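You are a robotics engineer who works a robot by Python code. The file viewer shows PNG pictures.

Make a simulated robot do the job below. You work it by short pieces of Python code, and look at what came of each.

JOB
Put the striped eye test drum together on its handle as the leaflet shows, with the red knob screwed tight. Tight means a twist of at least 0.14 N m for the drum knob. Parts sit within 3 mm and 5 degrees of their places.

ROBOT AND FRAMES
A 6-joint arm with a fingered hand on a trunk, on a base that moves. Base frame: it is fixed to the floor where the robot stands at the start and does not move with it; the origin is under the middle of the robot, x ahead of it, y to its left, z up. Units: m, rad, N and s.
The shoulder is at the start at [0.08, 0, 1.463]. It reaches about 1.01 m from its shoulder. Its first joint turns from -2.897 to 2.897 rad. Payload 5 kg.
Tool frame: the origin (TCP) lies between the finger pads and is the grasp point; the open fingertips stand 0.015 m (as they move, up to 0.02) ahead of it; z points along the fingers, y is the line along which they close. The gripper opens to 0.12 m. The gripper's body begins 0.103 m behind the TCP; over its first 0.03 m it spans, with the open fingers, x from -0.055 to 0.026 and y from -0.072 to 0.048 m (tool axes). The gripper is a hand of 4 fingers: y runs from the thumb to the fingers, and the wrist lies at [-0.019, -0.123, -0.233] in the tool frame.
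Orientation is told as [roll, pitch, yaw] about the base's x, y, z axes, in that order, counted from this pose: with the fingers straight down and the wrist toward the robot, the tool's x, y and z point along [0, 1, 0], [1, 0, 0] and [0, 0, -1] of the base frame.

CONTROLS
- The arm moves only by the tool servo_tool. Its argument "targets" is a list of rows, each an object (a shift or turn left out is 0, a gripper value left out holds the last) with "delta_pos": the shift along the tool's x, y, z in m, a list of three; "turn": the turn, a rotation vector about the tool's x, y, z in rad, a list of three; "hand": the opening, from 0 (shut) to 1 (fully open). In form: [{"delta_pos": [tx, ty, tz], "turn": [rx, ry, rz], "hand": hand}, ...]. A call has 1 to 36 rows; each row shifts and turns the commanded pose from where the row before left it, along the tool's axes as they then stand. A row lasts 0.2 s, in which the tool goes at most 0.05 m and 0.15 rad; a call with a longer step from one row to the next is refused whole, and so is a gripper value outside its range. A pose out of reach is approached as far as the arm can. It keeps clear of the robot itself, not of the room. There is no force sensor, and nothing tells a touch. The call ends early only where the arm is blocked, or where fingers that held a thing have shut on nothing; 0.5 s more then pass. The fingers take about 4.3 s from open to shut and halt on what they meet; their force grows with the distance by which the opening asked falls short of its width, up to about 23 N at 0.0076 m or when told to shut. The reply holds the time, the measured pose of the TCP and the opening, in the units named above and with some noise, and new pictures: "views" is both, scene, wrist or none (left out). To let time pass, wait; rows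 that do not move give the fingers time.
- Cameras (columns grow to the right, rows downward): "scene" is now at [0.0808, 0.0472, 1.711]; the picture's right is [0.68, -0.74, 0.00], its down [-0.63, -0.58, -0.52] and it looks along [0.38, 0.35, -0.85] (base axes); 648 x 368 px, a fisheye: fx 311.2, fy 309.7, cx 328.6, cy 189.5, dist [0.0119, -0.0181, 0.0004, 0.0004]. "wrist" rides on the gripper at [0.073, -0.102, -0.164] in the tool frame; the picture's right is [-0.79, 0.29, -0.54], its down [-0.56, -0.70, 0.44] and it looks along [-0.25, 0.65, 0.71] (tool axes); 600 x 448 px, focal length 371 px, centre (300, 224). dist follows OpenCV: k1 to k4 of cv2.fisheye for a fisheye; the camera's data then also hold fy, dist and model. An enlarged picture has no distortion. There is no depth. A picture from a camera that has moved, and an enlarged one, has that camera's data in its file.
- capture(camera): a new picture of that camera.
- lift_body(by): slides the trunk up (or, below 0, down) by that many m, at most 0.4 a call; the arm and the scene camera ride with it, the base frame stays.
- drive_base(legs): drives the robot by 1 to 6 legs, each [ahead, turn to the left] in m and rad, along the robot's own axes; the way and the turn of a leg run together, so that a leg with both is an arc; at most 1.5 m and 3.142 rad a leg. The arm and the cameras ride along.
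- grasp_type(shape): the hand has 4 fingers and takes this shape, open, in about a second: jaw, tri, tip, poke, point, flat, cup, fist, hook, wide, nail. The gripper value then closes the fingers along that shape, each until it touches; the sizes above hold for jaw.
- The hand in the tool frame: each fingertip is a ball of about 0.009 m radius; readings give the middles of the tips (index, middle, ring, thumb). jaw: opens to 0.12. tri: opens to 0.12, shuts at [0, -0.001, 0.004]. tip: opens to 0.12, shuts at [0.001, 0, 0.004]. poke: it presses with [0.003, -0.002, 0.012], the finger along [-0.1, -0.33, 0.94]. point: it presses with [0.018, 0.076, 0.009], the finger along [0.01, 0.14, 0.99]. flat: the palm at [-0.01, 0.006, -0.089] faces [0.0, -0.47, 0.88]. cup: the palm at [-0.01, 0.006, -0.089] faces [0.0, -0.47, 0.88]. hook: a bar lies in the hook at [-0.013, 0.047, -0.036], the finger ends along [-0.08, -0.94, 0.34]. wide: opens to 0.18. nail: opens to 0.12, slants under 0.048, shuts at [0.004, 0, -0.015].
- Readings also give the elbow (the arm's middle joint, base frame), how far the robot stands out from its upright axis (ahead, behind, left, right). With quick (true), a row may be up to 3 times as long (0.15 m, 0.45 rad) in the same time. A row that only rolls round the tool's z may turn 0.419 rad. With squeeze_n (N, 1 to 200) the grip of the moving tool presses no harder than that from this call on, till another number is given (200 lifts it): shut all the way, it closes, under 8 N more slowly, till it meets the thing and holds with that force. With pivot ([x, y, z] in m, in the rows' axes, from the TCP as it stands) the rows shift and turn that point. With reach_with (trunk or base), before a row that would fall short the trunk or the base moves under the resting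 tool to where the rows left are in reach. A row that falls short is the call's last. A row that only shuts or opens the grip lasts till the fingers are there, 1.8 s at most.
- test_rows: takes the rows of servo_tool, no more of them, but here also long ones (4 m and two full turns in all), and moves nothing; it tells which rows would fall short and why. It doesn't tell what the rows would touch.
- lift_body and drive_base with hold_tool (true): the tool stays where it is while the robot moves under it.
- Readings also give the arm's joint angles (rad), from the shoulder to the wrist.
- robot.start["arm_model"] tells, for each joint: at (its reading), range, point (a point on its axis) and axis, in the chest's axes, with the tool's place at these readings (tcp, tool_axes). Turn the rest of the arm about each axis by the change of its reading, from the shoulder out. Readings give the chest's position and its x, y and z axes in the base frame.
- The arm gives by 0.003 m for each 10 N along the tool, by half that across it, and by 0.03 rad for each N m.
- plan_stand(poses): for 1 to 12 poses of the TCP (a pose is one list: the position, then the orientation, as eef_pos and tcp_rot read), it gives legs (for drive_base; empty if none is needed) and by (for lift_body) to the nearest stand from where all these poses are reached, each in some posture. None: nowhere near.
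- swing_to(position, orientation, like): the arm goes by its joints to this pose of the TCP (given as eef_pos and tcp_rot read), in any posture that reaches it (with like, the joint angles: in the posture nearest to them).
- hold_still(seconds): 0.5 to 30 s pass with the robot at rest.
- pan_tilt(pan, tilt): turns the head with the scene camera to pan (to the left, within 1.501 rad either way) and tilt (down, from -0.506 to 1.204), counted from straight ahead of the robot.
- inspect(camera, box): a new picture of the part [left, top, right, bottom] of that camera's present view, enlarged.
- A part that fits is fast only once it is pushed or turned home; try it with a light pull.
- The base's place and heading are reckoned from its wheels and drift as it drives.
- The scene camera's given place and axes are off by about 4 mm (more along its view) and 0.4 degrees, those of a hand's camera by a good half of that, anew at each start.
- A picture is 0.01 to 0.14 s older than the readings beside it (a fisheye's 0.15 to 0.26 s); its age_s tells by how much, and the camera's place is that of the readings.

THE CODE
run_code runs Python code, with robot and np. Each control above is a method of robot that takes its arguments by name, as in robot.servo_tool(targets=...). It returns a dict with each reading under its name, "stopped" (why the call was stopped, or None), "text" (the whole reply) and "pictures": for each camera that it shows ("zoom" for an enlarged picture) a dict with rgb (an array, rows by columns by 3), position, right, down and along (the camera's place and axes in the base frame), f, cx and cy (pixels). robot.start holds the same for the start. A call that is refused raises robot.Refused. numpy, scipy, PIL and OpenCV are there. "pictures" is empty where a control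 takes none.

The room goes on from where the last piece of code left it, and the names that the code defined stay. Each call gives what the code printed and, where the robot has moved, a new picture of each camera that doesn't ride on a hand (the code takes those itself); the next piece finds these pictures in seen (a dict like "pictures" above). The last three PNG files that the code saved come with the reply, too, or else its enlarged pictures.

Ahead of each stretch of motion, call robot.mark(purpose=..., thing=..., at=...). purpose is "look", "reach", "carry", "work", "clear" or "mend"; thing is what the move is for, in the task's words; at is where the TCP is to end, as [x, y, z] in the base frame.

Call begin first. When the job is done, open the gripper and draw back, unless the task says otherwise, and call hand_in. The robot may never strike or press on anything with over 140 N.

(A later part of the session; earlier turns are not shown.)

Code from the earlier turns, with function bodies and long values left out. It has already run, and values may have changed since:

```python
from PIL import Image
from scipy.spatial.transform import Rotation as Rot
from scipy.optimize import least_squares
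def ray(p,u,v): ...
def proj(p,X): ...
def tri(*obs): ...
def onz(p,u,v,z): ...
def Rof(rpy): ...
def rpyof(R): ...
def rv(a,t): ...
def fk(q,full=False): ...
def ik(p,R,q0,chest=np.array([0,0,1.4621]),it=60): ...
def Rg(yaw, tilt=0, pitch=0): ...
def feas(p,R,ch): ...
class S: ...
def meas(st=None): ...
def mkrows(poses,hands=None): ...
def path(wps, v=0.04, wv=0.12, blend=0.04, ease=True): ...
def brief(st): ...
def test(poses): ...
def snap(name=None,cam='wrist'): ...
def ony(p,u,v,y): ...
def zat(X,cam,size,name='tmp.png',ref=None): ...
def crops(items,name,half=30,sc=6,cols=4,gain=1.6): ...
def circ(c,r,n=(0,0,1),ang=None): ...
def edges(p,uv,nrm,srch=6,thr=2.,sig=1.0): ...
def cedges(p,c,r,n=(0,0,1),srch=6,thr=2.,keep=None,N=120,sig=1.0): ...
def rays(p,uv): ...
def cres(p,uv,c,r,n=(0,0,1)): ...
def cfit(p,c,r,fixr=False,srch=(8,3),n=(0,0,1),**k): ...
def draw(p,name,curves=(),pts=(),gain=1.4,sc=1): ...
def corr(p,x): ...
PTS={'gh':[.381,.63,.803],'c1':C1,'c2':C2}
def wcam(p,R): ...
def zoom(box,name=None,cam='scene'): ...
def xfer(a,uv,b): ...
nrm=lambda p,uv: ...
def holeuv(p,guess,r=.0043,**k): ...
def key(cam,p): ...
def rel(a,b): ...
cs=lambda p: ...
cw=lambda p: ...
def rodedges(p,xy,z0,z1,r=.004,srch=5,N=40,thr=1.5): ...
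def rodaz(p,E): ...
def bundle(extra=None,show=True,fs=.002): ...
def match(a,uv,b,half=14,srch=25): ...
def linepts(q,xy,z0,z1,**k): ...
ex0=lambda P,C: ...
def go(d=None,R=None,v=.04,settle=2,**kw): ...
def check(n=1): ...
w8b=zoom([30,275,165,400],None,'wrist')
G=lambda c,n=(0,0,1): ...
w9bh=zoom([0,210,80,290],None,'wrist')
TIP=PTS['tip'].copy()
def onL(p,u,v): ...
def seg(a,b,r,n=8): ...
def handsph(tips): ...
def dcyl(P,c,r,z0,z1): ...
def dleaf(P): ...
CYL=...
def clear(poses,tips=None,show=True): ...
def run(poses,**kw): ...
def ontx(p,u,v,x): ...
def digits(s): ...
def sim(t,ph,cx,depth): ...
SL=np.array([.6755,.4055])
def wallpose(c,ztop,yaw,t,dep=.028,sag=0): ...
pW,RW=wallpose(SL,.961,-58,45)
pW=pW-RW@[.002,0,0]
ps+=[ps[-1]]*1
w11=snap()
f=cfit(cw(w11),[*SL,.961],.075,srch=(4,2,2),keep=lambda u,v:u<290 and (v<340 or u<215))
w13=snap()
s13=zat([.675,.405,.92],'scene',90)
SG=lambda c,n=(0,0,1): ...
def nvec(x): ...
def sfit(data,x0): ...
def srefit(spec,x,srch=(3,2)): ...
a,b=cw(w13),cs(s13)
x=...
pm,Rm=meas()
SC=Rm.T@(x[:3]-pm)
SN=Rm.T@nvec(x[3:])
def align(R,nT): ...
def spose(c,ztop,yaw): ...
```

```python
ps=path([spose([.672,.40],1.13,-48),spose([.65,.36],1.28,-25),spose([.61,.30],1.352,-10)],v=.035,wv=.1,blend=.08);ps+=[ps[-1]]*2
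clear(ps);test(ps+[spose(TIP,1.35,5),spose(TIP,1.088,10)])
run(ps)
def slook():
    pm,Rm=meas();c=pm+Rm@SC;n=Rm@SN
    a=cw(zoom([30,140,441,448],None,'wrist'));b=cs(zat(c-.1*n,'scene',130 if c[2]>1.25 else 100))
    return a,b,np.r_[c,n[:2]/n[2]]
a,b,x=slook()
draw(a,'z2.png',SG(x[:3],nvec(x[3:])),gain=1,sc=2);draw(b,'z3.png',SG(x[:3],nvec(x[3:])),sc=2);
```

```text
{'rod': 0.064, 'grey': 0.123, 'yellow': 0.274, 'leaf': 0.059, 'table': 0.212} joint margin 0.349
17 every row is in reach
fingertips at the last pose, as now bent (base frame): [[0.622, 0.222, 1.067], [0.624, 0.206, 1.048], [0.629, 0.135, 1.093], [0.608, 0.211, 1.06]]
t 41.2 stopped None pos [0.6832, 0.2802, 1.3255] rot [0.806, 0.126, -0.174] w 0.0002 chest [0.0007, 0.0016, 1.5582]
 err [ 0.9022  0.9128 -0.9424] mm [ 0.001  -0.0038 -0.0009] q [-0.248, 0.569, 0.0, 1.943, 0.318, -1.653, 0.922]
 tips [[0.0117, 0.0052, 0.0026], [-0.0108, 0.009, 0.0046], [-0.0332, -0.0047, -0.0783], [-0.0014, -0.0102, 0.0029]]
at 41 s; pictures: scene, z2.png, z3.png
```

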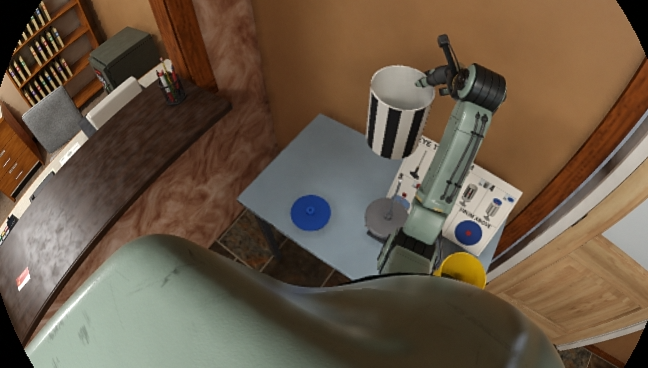

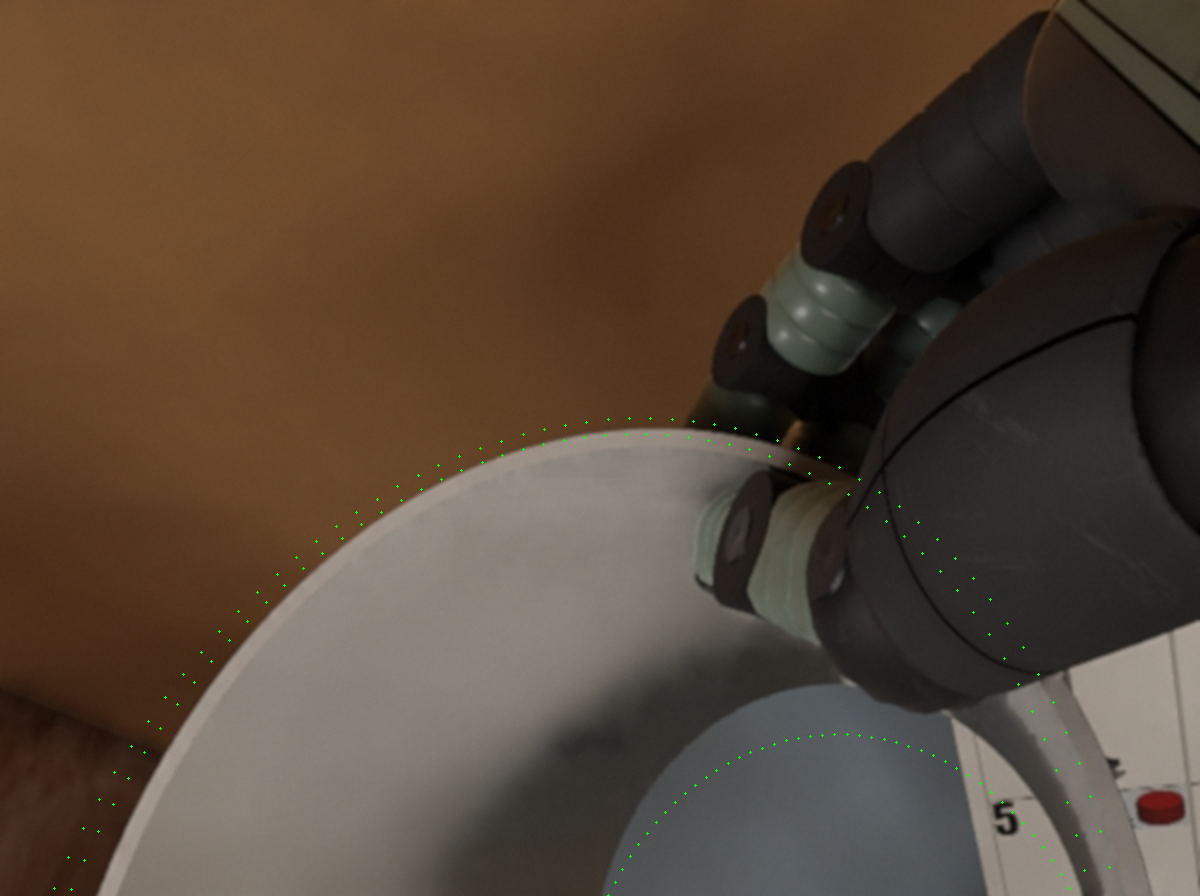

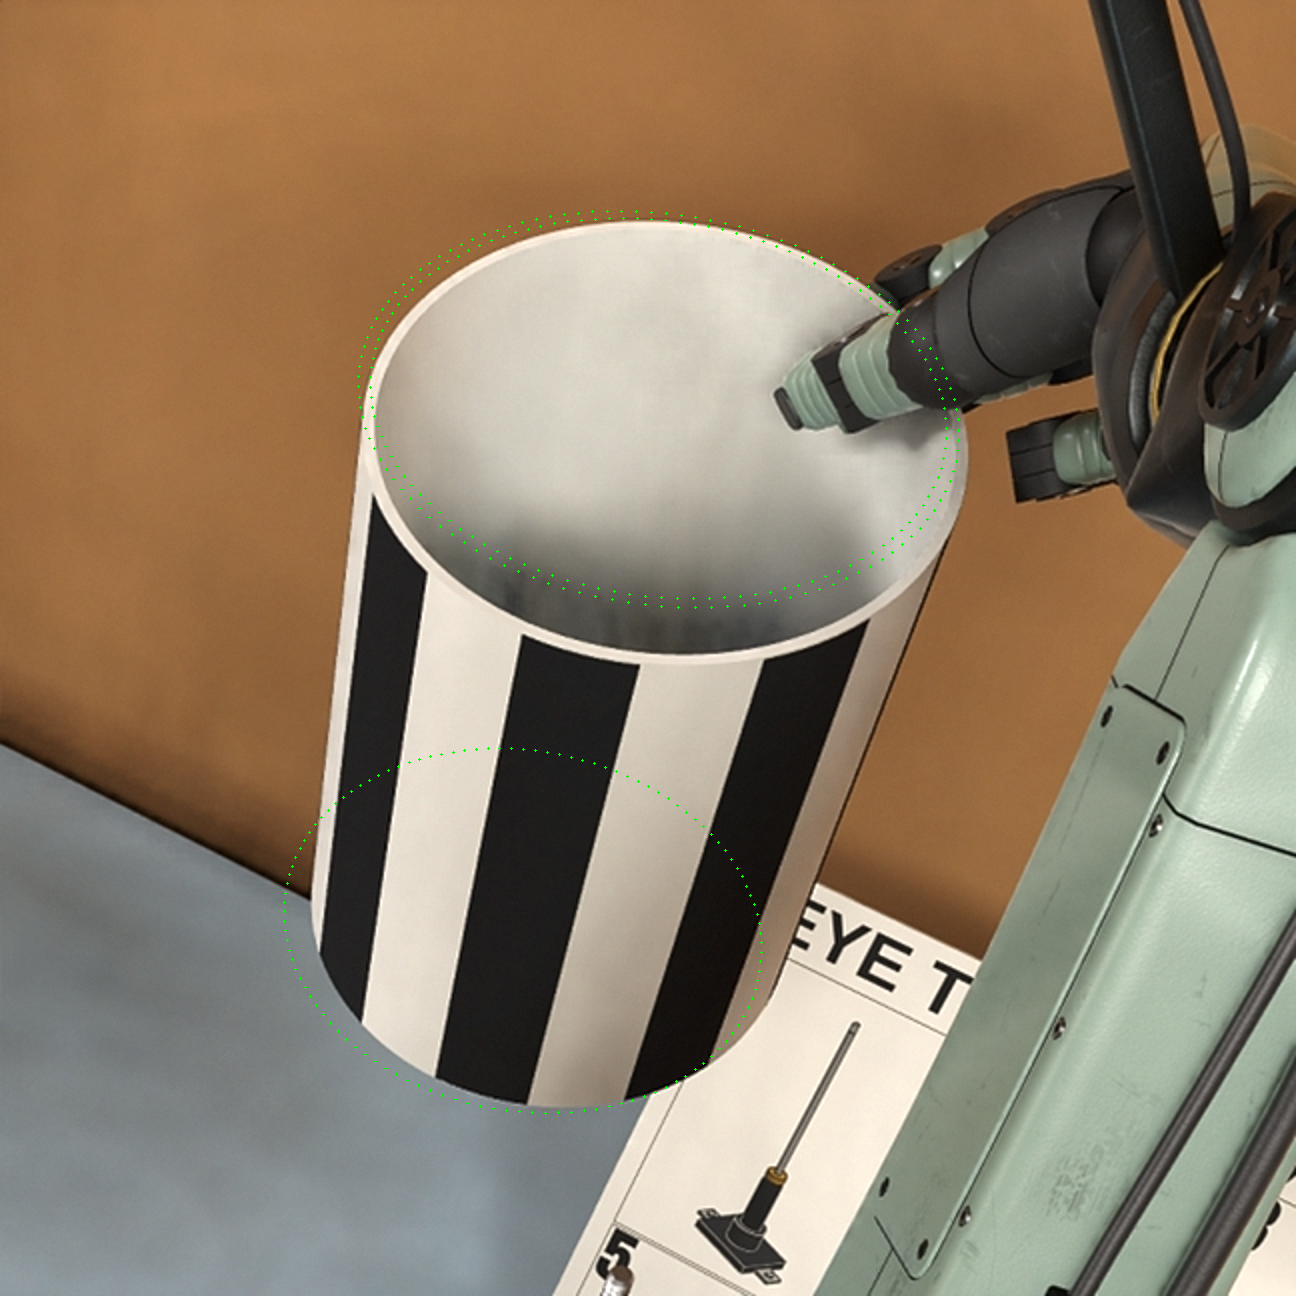

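```python
x=sfit([(a,np.array([(98,894),(200,692),(350,538),(500,456),(650,428),(800,452),(1147,890)])/2,0,.075),(a,np.array([(603,890),(680,754),(830,684),(1020,775),(1083,890)])/2,.2,.072),
 (b,np.array([(364,410),(470,262),(650,220),(860,287),(968,460),(866,623),(763,660),(640,665),(522,635),(427,572),(373,493)])/2,0,.075),(b,np.array([(320,955),(362,1022),(436,1078),(527,1105),(624,1101),(708,1063)])/2,.2,.075)],x)
pm,Rm=meas();SC=Rm.T@(x[:3]-pm);SN=Rm.T@nvec(x[3:]);print(SC,SN,SG(x[:3],nvec(x[3:]))[2][:,2].min(),'pin depth',(SC-[0,0,.003])@SN)
draw(a,'z2.png',SG(x[:3],nvec(x[3:])),gain=1);draw(b,'z3.png',SG(x[:3],nvec(x[3:])));
print([(y,round(float(feas(*spose(TIP,1.35,y),np.array([0,0,1.558]))[0]),2)) for y in (-40,-30,-20,-10,0,10,20,30)])
```

```text
fit [ 0.6051  0.2944  1.3468 -0.1028 -0.0323] bottom [0.6255 0.3008 1.1479] n 29 med 0.636
[ 0.0083 -0.0814 -0.0074] [ 0.6689 -0.2193 -0.7103] 1.1398677198596354 pin depth 0.03079280844167928
[(-40, 0.03), (-30, 0.06), (-20, 0.08), (-10, 0.09), (0, 0.09), (10, 0.08), (20, 0.06), (30, 0.03)]
at 41 s; pictures: z2.png, z3.png
```

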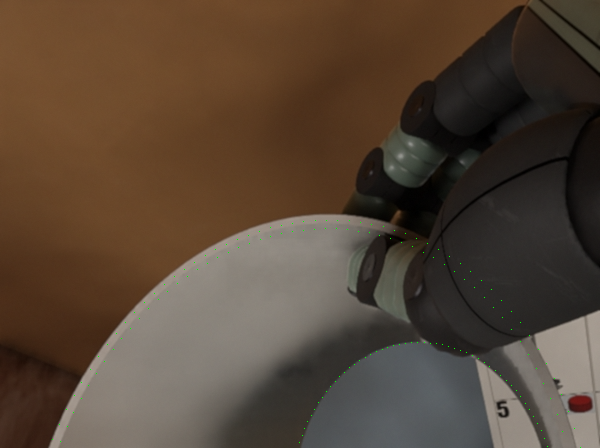

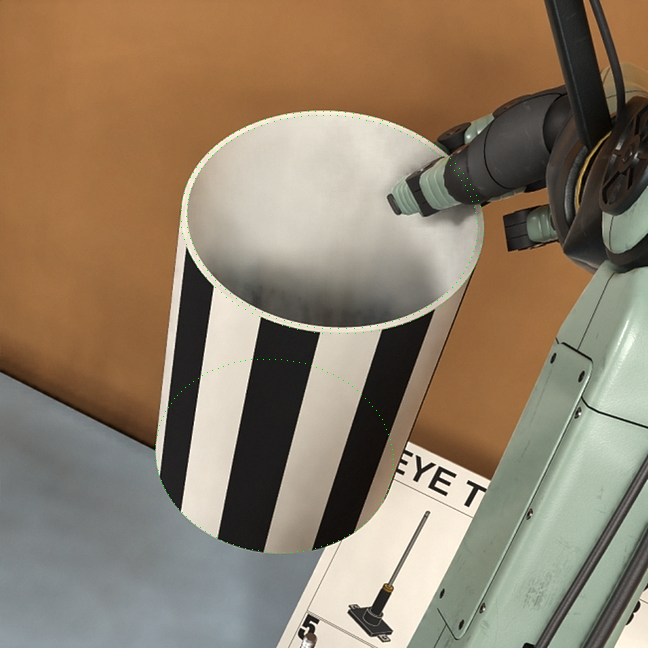

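```python
Rz=lambda d:Rot.from_euler('z',np.radians(d)).as_matrix()
R1=Rz(8)@S.R
p1=np.r_[TIP[:2]-[.01,.003],1.353]-R1@SC
ps=path([(p1,R1),spose(TIP,1.22,6),spose(TIP,1.125,10)],v=.03,wv=.1,blend=.03);ps+=[ps[-1]]*2
clear(ps)
run(ps)
a,b,x=slook()
draw(a,'z2.png',SG(x[:3],nvec(x[3:])),gain=1,sc=2);draw(b,'z3.png',SG(x[:3],nvec(x[3:])),sc=2);
```

```text
{'rod': 0.037, 'grey': 0.173, 'yellow': 0.23, 'leaf': 0.141, 'table': 0.312} joint margin 0.188
t 44.8 stopped None pos [0.6189, 0.2196, 1.0976] rot [0.753, 0.217, 0.169] w 0.0001 chest [0.0005, 0.0014, 1.5582]
 err [0.6211 1.0222 1.262 ] mm [-0.0016 -0.0045 -0.0017] q [-0.068, 0.295, 0.0, 1.676, 0.635, -1.471, 0.335]
 tips [[0.0117, 0.0052, 0.0026], [-0.0103, 0.0072, 0.0042], [-0.0332, -0.0047, -0.0783], [0.0001, -0.0102, 0.0031]]
at 45 s; pictures: scene, z2.png, z3.png
```

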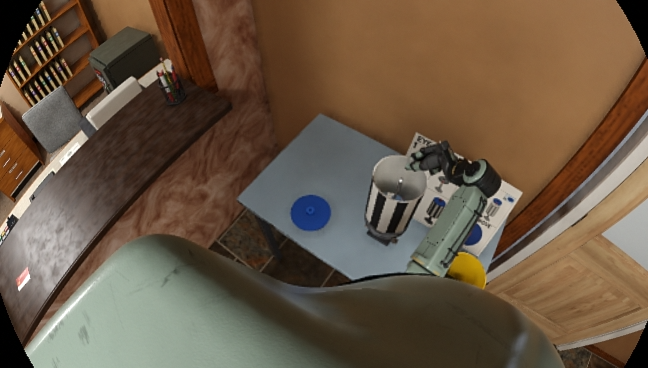

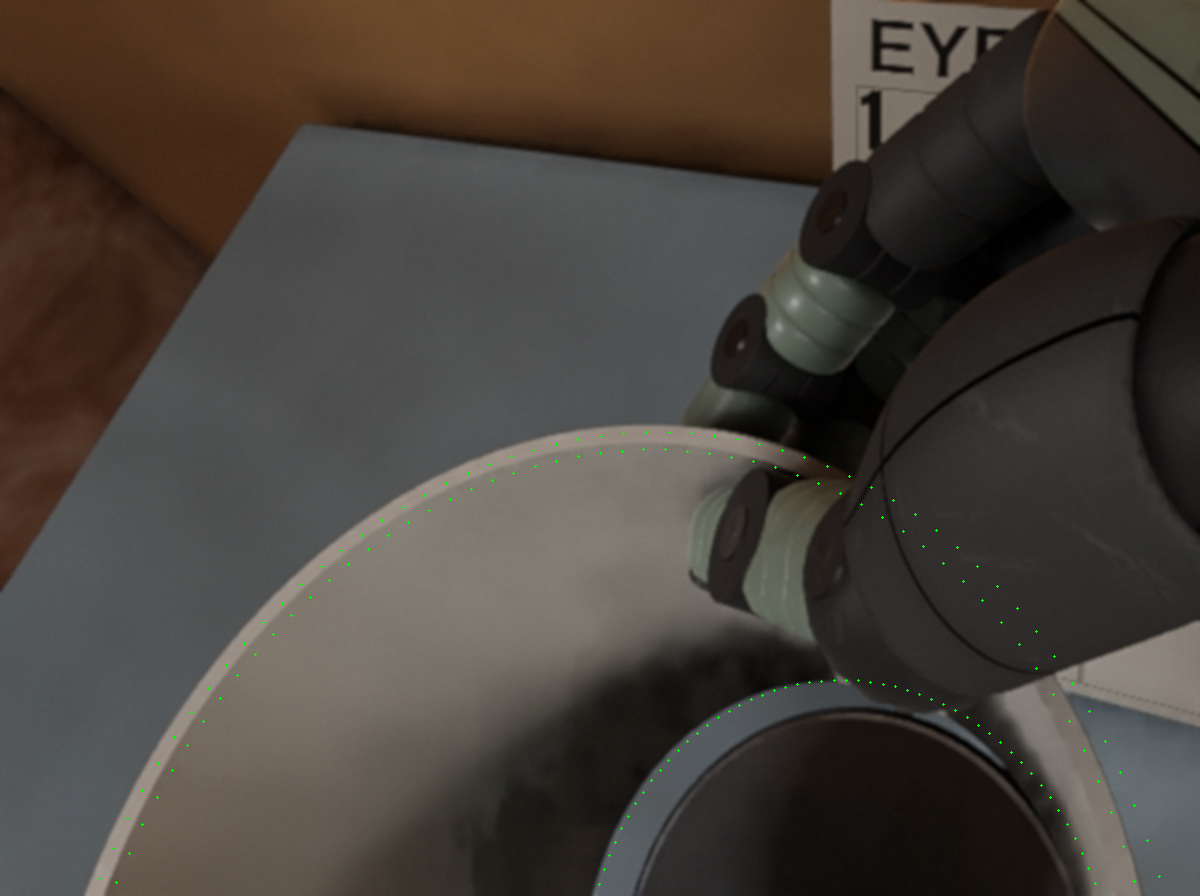

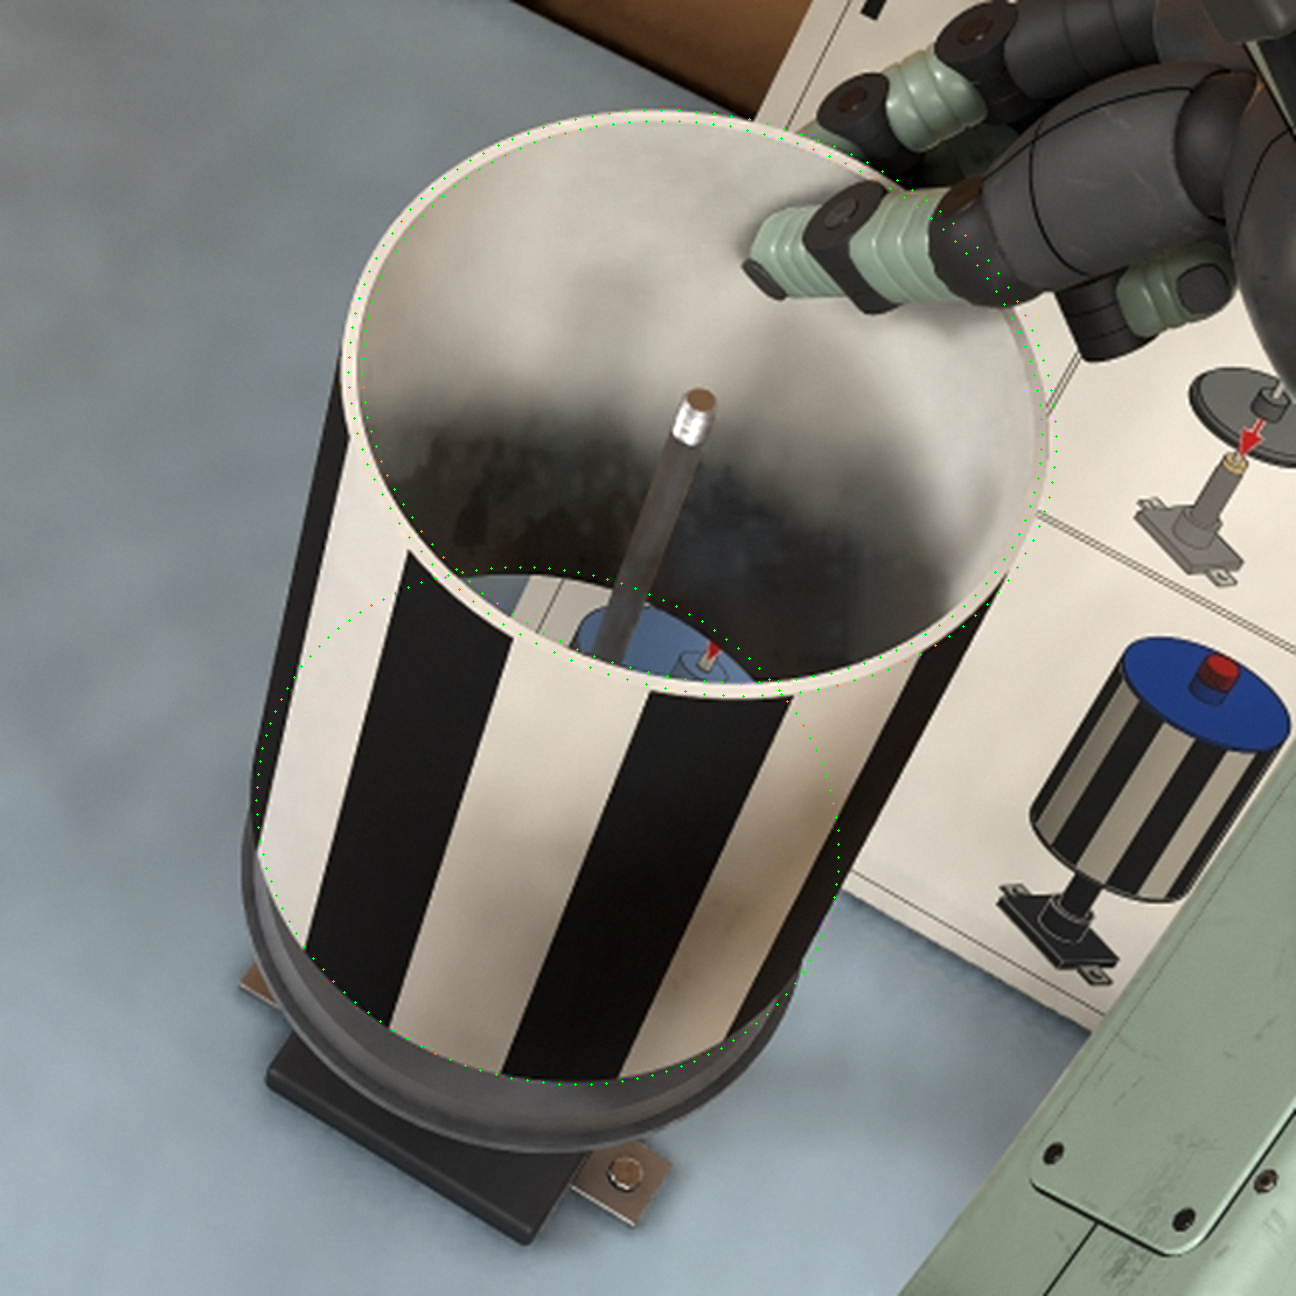

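```python
dS=[(b,np.array([(342,360),(440,190),(660,109),(800,133),(1049,440),(1005,577),(916,660),(792,697),(649,690),(513,638),(408,549),(349,436)])/2,0,.075),(b,np.array([(259,850),(304,948),(389,1029),(501,1075),(620,1079),(724,1041)])/2,.2,.075),(b,np.array([(460,578),(540,575),(650,605),(755,680)])/2,.2,.072)]
dW=[(a,np.array([(85,890),(200,672),(350,530),(500,450),(650,424),(1141,890)])/2,0,.075),(a,np.array([(593,890),(680,741),(830,680)])/2,.2,.072)]
xs=sfit(dS,x);xs2=sfit(dS+dW,x)
kS=[(b,0,.075,lambda u,v:not(u>395 and v<160)),(b,.2,.075,lambda u,v:v>425 and u<395),(b,.2,.072,lambda u,v:v<340 and 232<u<372)]
kW=[(a,0,.075,lambda u,v:u<335 or (u>530 and v>360)),(a,.2,.072,lambda u,v:u<400)]
x3=srefit(kS,xs,(2,1.5));x4=srefit(kS+kW,xs2,(3,2))
print(TIP)
f=cfit(a,[*TIP[:2],.8875],.075,fixr=True,keep=lambda u,v:u<420 or 470<u<500,srch=(6,3,2),N=360);print('grey in wrist',f[0],len(f[2]),f[3])
f2=cfit(a,x4[:3]-.2*nvec(x4[3:]),.072,fixr=True,keep=lambda u,v:u<400 or 475<u<500,srch=(4,3,2),N=360);print('sleeve bottom in wrist',f2[0],len(f2[2]),f2[3])
draw(a,'z1.png',[circ(f[0],.075),circ(f2[0],.072)],pts=[f[2],f2[2]],sc=2);
```

```text
fit [ 0.5408  0.2083  1.1267 -0.011  -0.0011] bottom [0.543  0.2085 0.9267] n 22 med 0.192
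fit [ 0.5409  0.2085  1.1265 -0.0109 -0.001 ] bottom [0.5431 0.2087 0.9266] n 31 med 0.297
fit [ 0.5417  0.2088  1.1254 -0.0083 -0.0012] bottom [0.5434 0.209  0.9254] n 228 med 0.11
fit [ 0.5417  0.2088  1.1254 -0.0083 -0.0011] bottom [0.5434 0.209  0.9254] n 232 med 0.124
fit [ 0.5413  0.2087  1.126  -0.0088 -0.0013] bottom [0.5431 0.209  0.926 ] n 252 med 0.153
fit [ 0.5415  0.2087  1.1258 -0.0085 -0.0013] bottom [0.5432 0.209  0.9258] n 242 med 0.119
[0.5422 0.2064 1.1232]
grey in wrist [0.5417 0.2091 0.8875] 90 0.08361130863972221
sleeve bottom in wrist [0.5406 0.2053 0.9258] 13 0.008787351413561129
at 45 s; pictures: z1.png
```

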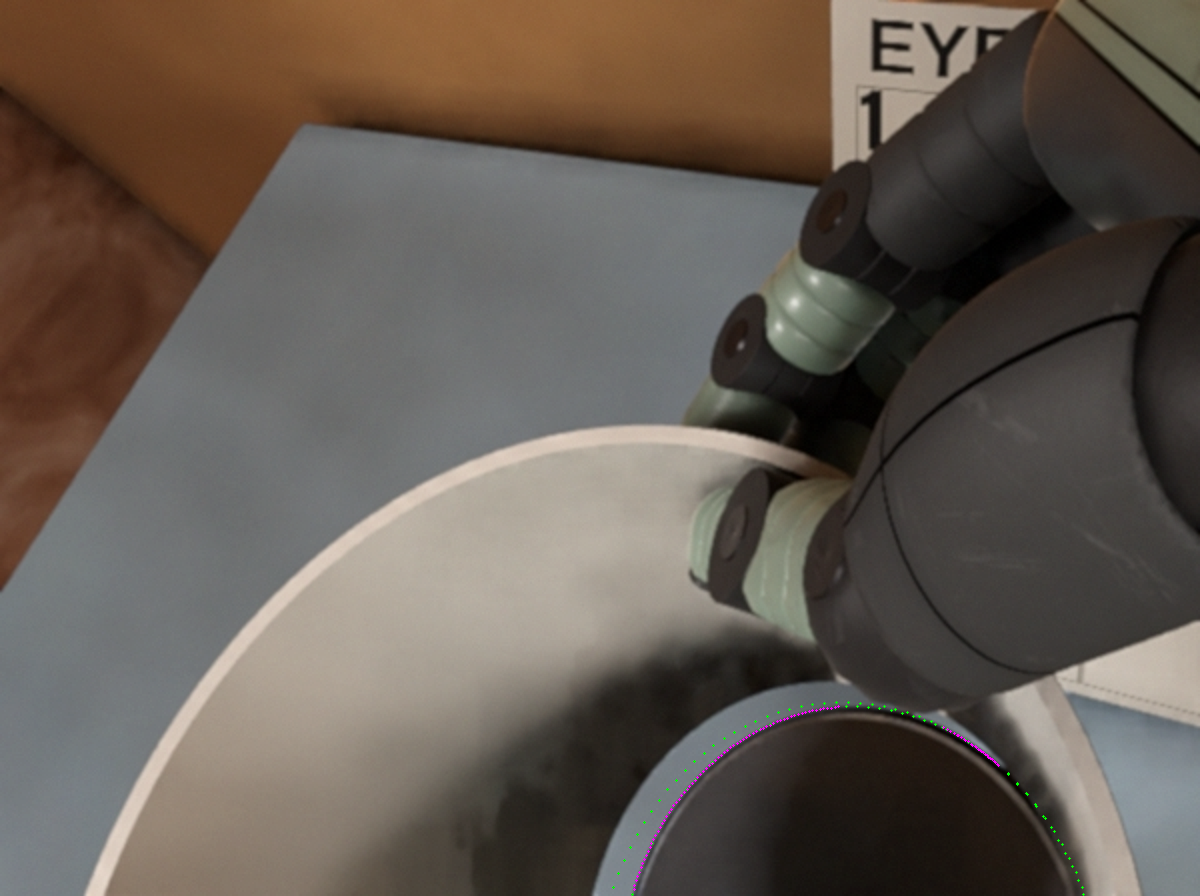

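```python
f2=cfit(a,[.5432,.2125,.9258],.072,fixr=True,keep=lambda u,v:u<400 or 475<u<500,srch=(6,3,2),N=360);print('sleeve bottom in wrist',f2[0],len(f2[2]),f2[3],f2[0]-f[0])
pm,Rm=meas();SC=Rm.T@(x4[:3]-pm);SN=Rm.T@nvec(x4[3:])
go([-.0012,-.0028,-.023],v=.008)
a,b,x=slook()
kS=[(b,0,.075,lambda u,v:not(u>395 and v<160)),(b,.2,.075,lambda u,v:v>425 and u<395),(b,.2,.072,lambda u,v:v<340 and 232<u<372)]
x3=srefit(kS,x,(3,2,1.5))
draw(a,'z2.png',gain=1.8,sc=2);draw(b,'z3.png',SG(x3[:3],nvec(x3[3:])),sc=2);
```

```text
sleeve bottom in wrist [0.5447 0.2119 0.9258] 55 0.0053116753751109025 [0.003  0.0028 0.0383]
t 46.2 stopped None pos [0.6166, 0.2164, 1.0735] rot [0.753, 0.217, 0.169] w 0.0001 chest [0.0006, 0.0014, 1.5582]
 err [-0.4789  0.6222  0.162 ] mm [-0.0016 -0.0045 -0.0017] q [-0.063, 0.279, 0.0, 1.63, 0.642, -1.424, 0.295]
 tips [[0.0117, 0.0052, 0.0026], [-0.0103, 0.0072, 0.0042], [-0.0332, -0.0047, -0.0783], [0.0001, -0.0102, 0.0031]]
fit [ 0.5398  0.2058  1.1004 -0.0127 -0.001 ] bottom [0.5424 0.206  0.9004] n 119 med 0.329
fit [ 0.5396  0.2056  1.1005 -0.0146 -0.0027] bottom [0.5426 0.2062 0.9005] n 92 med 0.223
fit [ 0.5392  0.2054  1.101  -0.0161 -0.0037] bottom [0.5424 0.2062 0.9011] n 70 med 0.144
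at 46 s; pictures: scene, z2.png, z3.png
```

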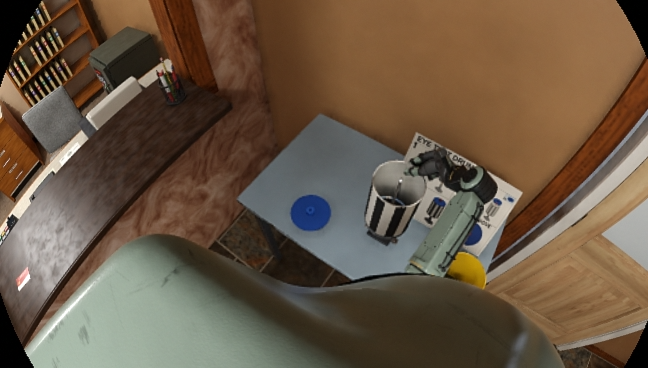

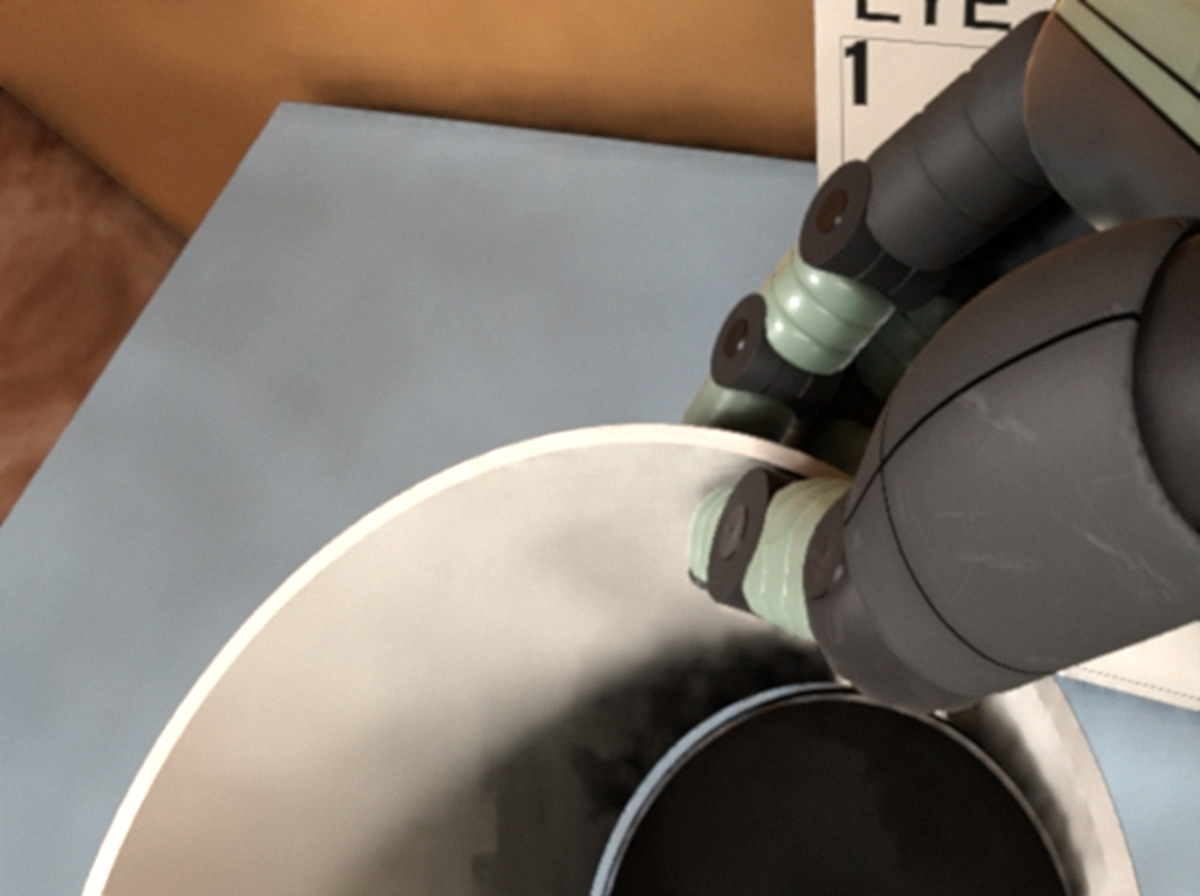

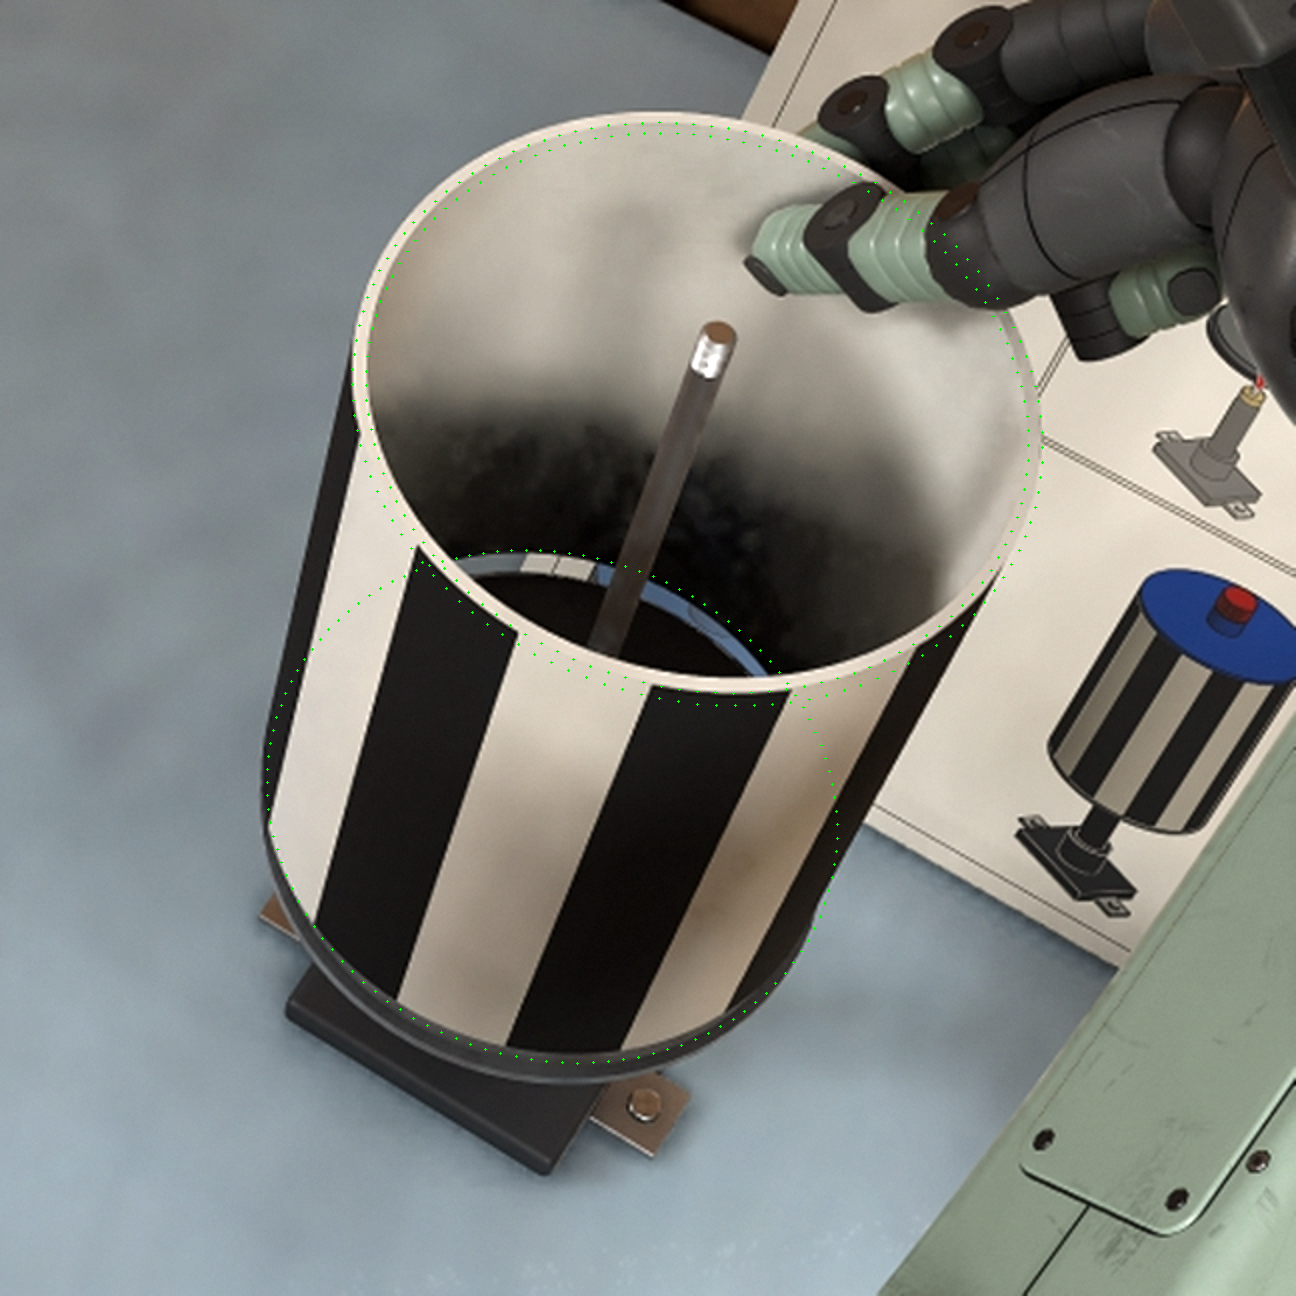

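```python
dS=[(b,np.array([(352,360),(450,185),(660,111),(1042,440),(998,568),(914,651),(791,689),(652,685),(518,632),(417,545),(360,432)])/2,0,.075),(b,np.array([(269,825),(315,922),(398,1000),(507,1046),(621,1049),(725,1013)])/2,.2,.075),(b,np.array([(460,558),(540,553),(650,580),(765,670)])/2,.2,.072)]
xs=sfit(dS,x);x3=srefit(kS,xs,(2,1.5))
data=[(p,cedges(p,x3[:3]-d*nvec(x3[3:]),r,nvec(x3[3:]),2.5,keep=k,N=360),d,r) for p,d,r,k in kS]
f=least_squares(lambda x:np.concatenate([cres(p,uv,x[:3]-d/.2*x[5]*nvec(x[3:5]),r,nvec(x[3:5]))*1000 for p,uv,d,r in data]),np.r_[x3,.2],loss='cauchy',f_scale=.5,x_scale=.001);print(f.x,f.x[:3]-f.x[5]*nvec(f.x[3:5]),np.median(abs(f.fun)))
wi=cw(zoom([230,365,341,448],None,'wrist'));wj=cw(zoom([310,365,421,448],None,'wrist'))
f=cfit(a,[.5417,.2091,.8875],.075,fixr=True,keep=lambda u,v:u<420,srch=(2.5,2),N=360);print('grey in wrist',f[0],len(f[2]),f[3])
f2=cfit(a,[.5435,.2091,.9028],.072,fixr=True,keep=lambda u,v:u<420,srch=(2.5,2),N=360);print('sleeve bottom in wrist',f2[0],len(f2[2]),f2[3],f2[0]-f[0])
Image.fromarray(np.hstack([draw(p,None,[circ(f[0],.075),circ(f2[0],.072)],gain=2) for p in (wi,wj)])).save('z1.png')
```

```text
fit [ 0.5414  0.2073  1.1011 -0.0115 -0.0065] bottom [0.5437 0.2086 0.9011] n 21 med 0.186
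fit [ 0.5412  0.2072  1.1018 -0.0088 -0.0065] bottom [0.543  0.2085 0.9018] n 229 med 0.092
fit [ 0.5412  0.2072  1.1018 -0.0088 -0.0063] bottom [0.543  0.2085 0.9019] n 230 med 0.123
[ 0.5414  0.2073  1.1015 -0.0109 -0.0071  0.201 ] [0.5436 0.2087 0.9006] 0.0968606880442438
grey in wrist [0.5404 0.2107 0.8875] 41 0.36921341277468267
sleeve bottom in wrist [0.5438 0.208  0.9028] 57 0.012007351879381178 [ 0.0034 -0.0027  0.0153]
at 46 s; pictures: z1.png
```

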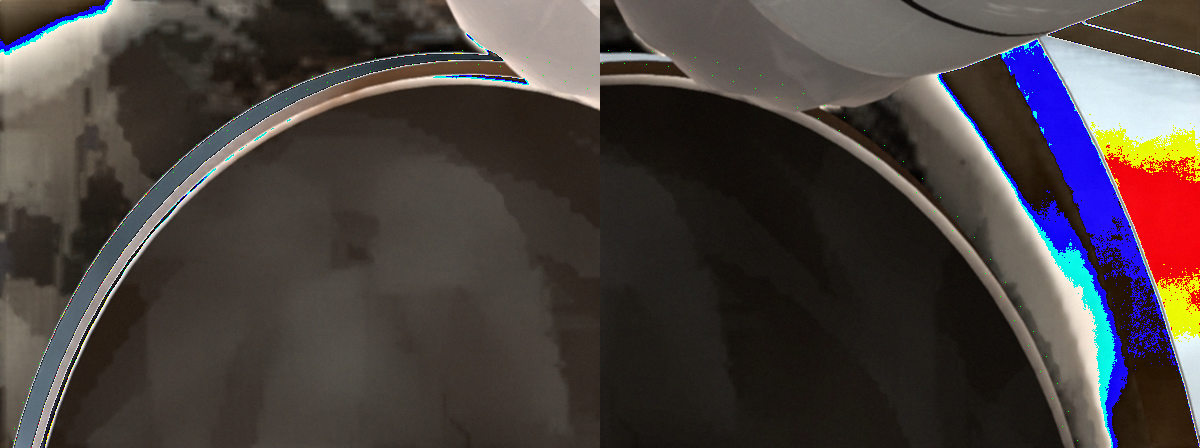

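```python
def mfit(items,z,r):
    f=least_squares(lambda x:np.concatenate([cres(p,np.array(uv,float),[x[0],x[1],z],r if r else x[2])*1000 for p,uv in items]),[.542,.207,.072],loss='cauchy',f_scale=.3,x_scale=.001);return f.x,np.median(abs(f.fun))
s_=mfit([(wi,[(17,447),(100,262),(200,158),(300,93),(400,60),(480,53)])],.902,.072)[0];g_=mfit([(wi,[(33,447),(110,272),(210,167),(305,105),(400,68),(490,60)])],.8875,.075)[0]
fs_=cfit(wi,[*s_[:2],.902],.072,fixr=True,srch=(3,2),keep=lambda u,v:u<480,N=360);fg_=cfit(wi,[*g_[:2],.8875],.075,fixr=True,srch=(3,2),keep=lambda u,v:u<480,N=360)
print(fs_[0],fg_[0],fs_[0]-fg_[0])
print('spigot',mfit([(wi,[(54,447),(232,168),(400,90),(470,85)]),(wj,[(200,124),(300,195),(400,314),(462,447)])],.898,None))
Image.fromarray(np.hstack([draw(p,None,[circ(fg_[0],.075),circ(fs_[0],.072)],gain=1.2) for p in (wi,wj)])).save('z1.png')
```

```text
[0.5433 0.2075 0.902 ] [0.5423 0.207  0.8875] [0.001  0.0005 0.0145]
spigot (array([0.5434, 0.2064, 0.0682]), np.float64(0.11668431732329149))
at 46 s; pictures: z1.png
```

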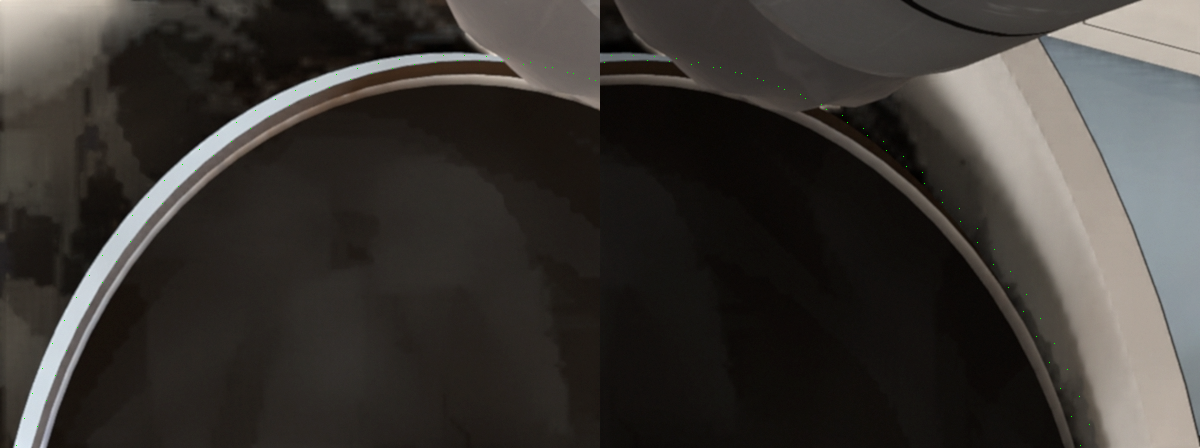

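```python
ps=path([(S.p+[-.0005,-.0012,-.003],S.R),(S.p+[-.0002,-.0012,-.0155],S.R)],v=.004,blend=.002);ps+=[ps[-1]]*2
run(ps)
a,b,x=slook()
draw(a,'z2.png',gain=1.5,sc=2);draw(b,'z3.png',SG([*TIP[:2],1.0875]),sc=2);
```

```text
t 47.9 stopped None pos [0.6193, 0.2131, 1.0603] rot [0.753, 0.218, 0.171] w 0.0005 chest [0.0002, 0.0012, 1.5582]
 err [ 2.4211 -1.4778  2.462 ] mm [-0.0018 -0.0035  0.0003] q [-0.059, 0.276, 0.0, 1.597, 0.648, -1.395, 0.267]
 tips [[0.0114, 0.0056, 0.0025], [-0.0103, 0.0072, 0.0042], [-0.0332, -0.0047, -0.0783], [0.0012, -0.0087, 0.0036]]
at 48 s; pictures: scene, z2.png, z3.png
```

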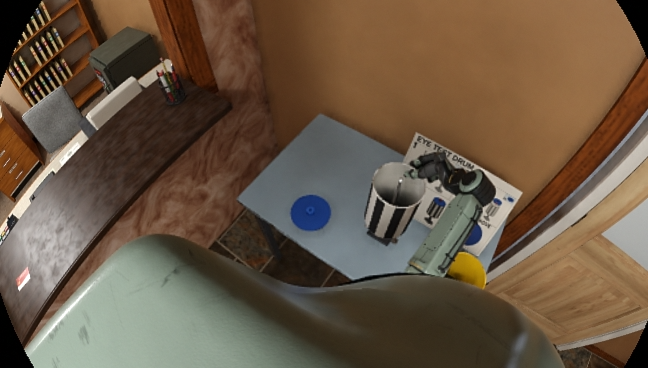

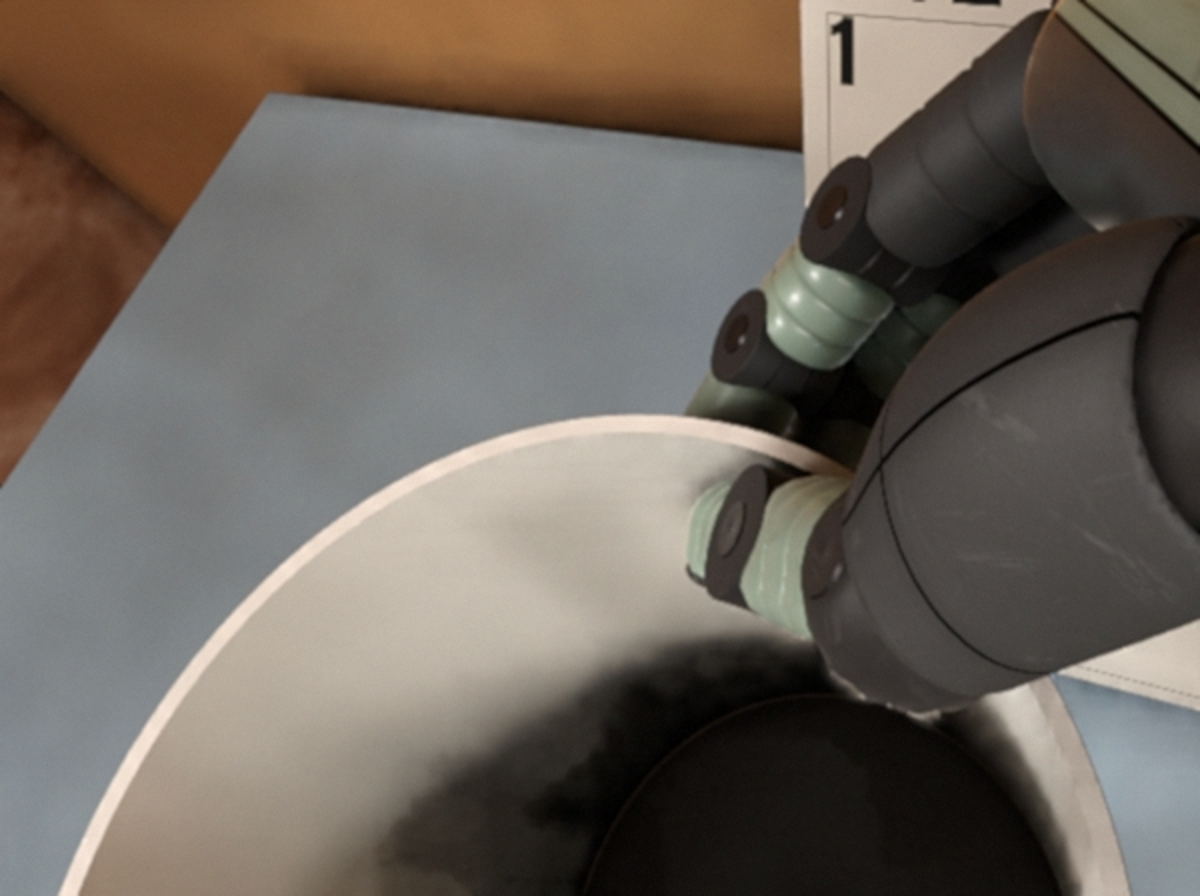

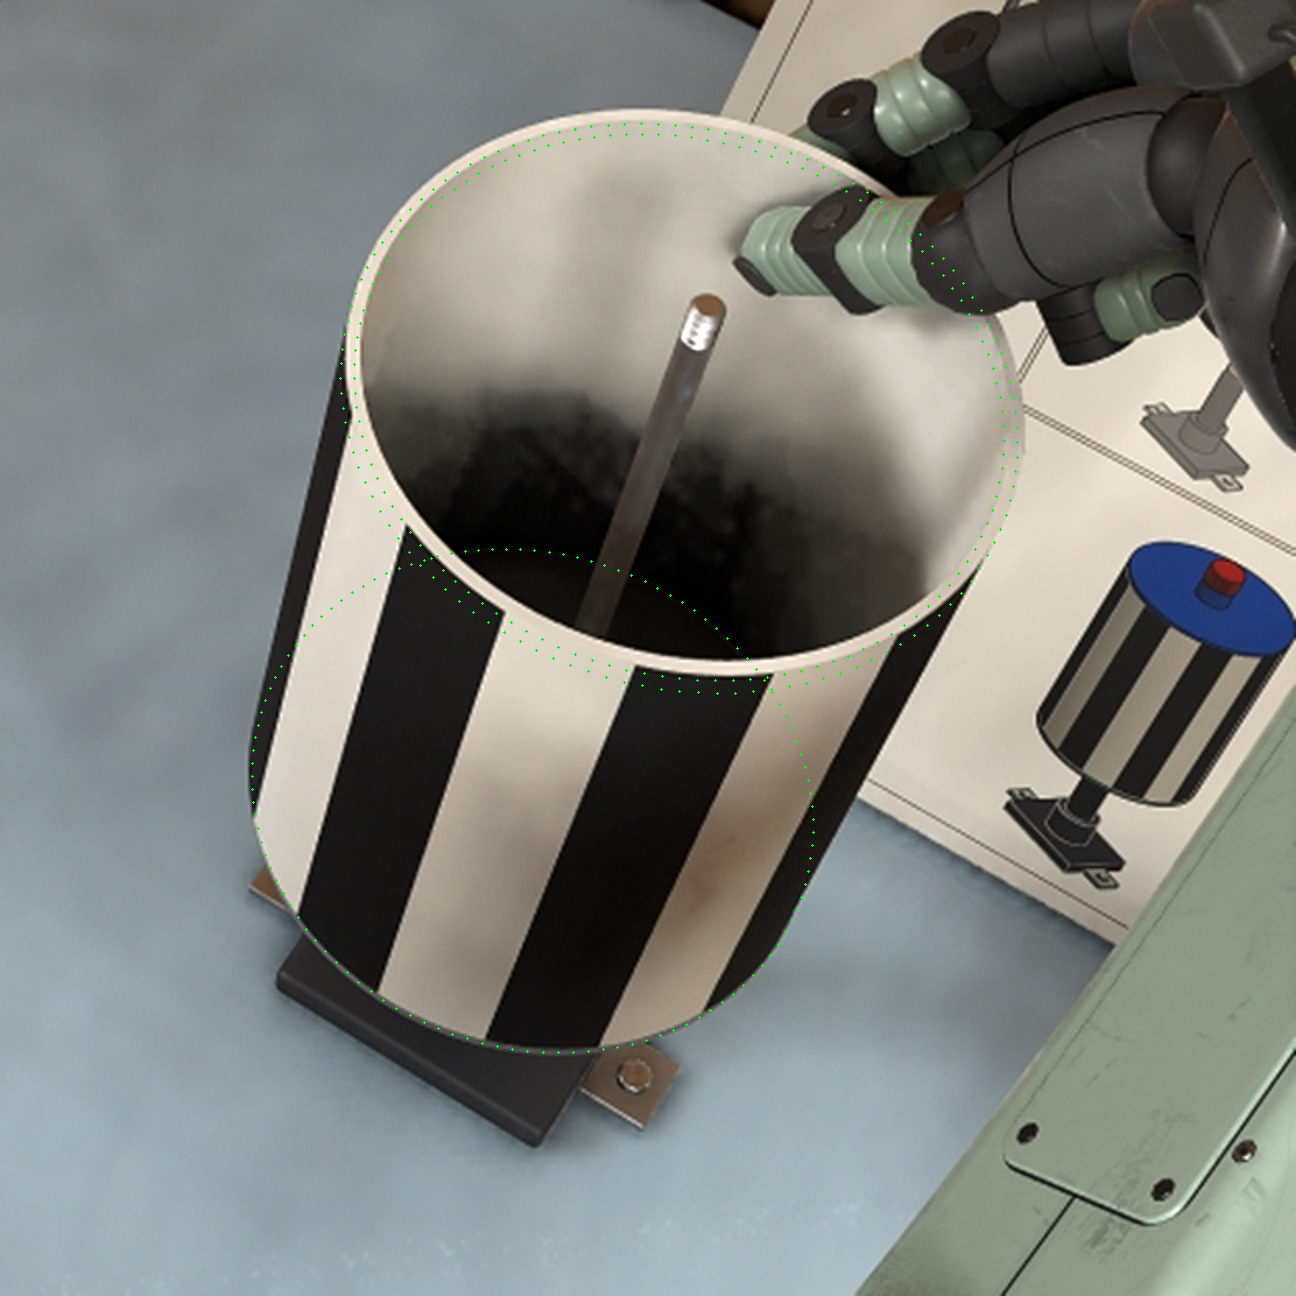

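```python
robot.mark(purpose='clear',thing='striped drum sleeve',at=(S.p+[0,0,.07]).tolist())
run([(S.p,S.R)],hand=0.30)
a,b,x=slook()
x3=srefit([(b,0,.075,lambda u,v:not(u>385 and v<160)),(b,.2,.075,lambda u,v:v>425 and u<395)],np.r_[TIP[:2],1.0895,0,0],(2.5,2,1.5))
draw(b,'z3.png',SG([*TIP[:2],1.0895]),sc=2);
CYL['drum']=(TIP,.075,.88,1.09)
BH=PTS['bh'];RBl=Rg(42,0)
BG=lambda c,n=(0,0,1):[circ(np.array(c)-np.array(n)*d,r,n) for d,r in ((0,.0147),(.015,.015),(.015,.075),(.019,.075))]
draw(cw(w9bh),'z1.png',BG(BH),sc=2);draw(cw(w8b),'z2.png',BG(BH),sc=2);
```

```text
t 49.6 stopped None pos [0.6173, 0.2149, 1.0578] rot [0.753, 0.222, 0.171] w 0.0366 chest [0.0001, 0.0013, 1.5582]
 err [ 0.4211  0.3222 -0.038 ] mm [-0.0025  0.0005  0.0003] q [-0.061, 0.272, 0.0, 1.592, 0.648, -1.393, 0.267]
 tips [[0.0108, 0.0265, 0.0039], [-0.0109, 0.0271, 0.0056], [-0.033, -0.0094, -0.0661], [-0.0005, -0.0275, 0.0038]]
fit [ 0.5397  0.2063  1.0919 -0.0031 -0.    ] bottom [0.5404 0.2063 0.8919] n 124 med 0.104
fit [ 0.5395  0.2063  1.0921 -0.0035 -0.0005] bottom [0.5402 0.2064 0.8921] n 197 med 0.141
fit [ 0.5394  0.2063  1.0921 -0.0037 -0.0004] bottom [0.5402 0.2064 0.8921] n 194 med 0.135
at 50 s; pictures: scene, z3.png, z1.png, z2.png
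```

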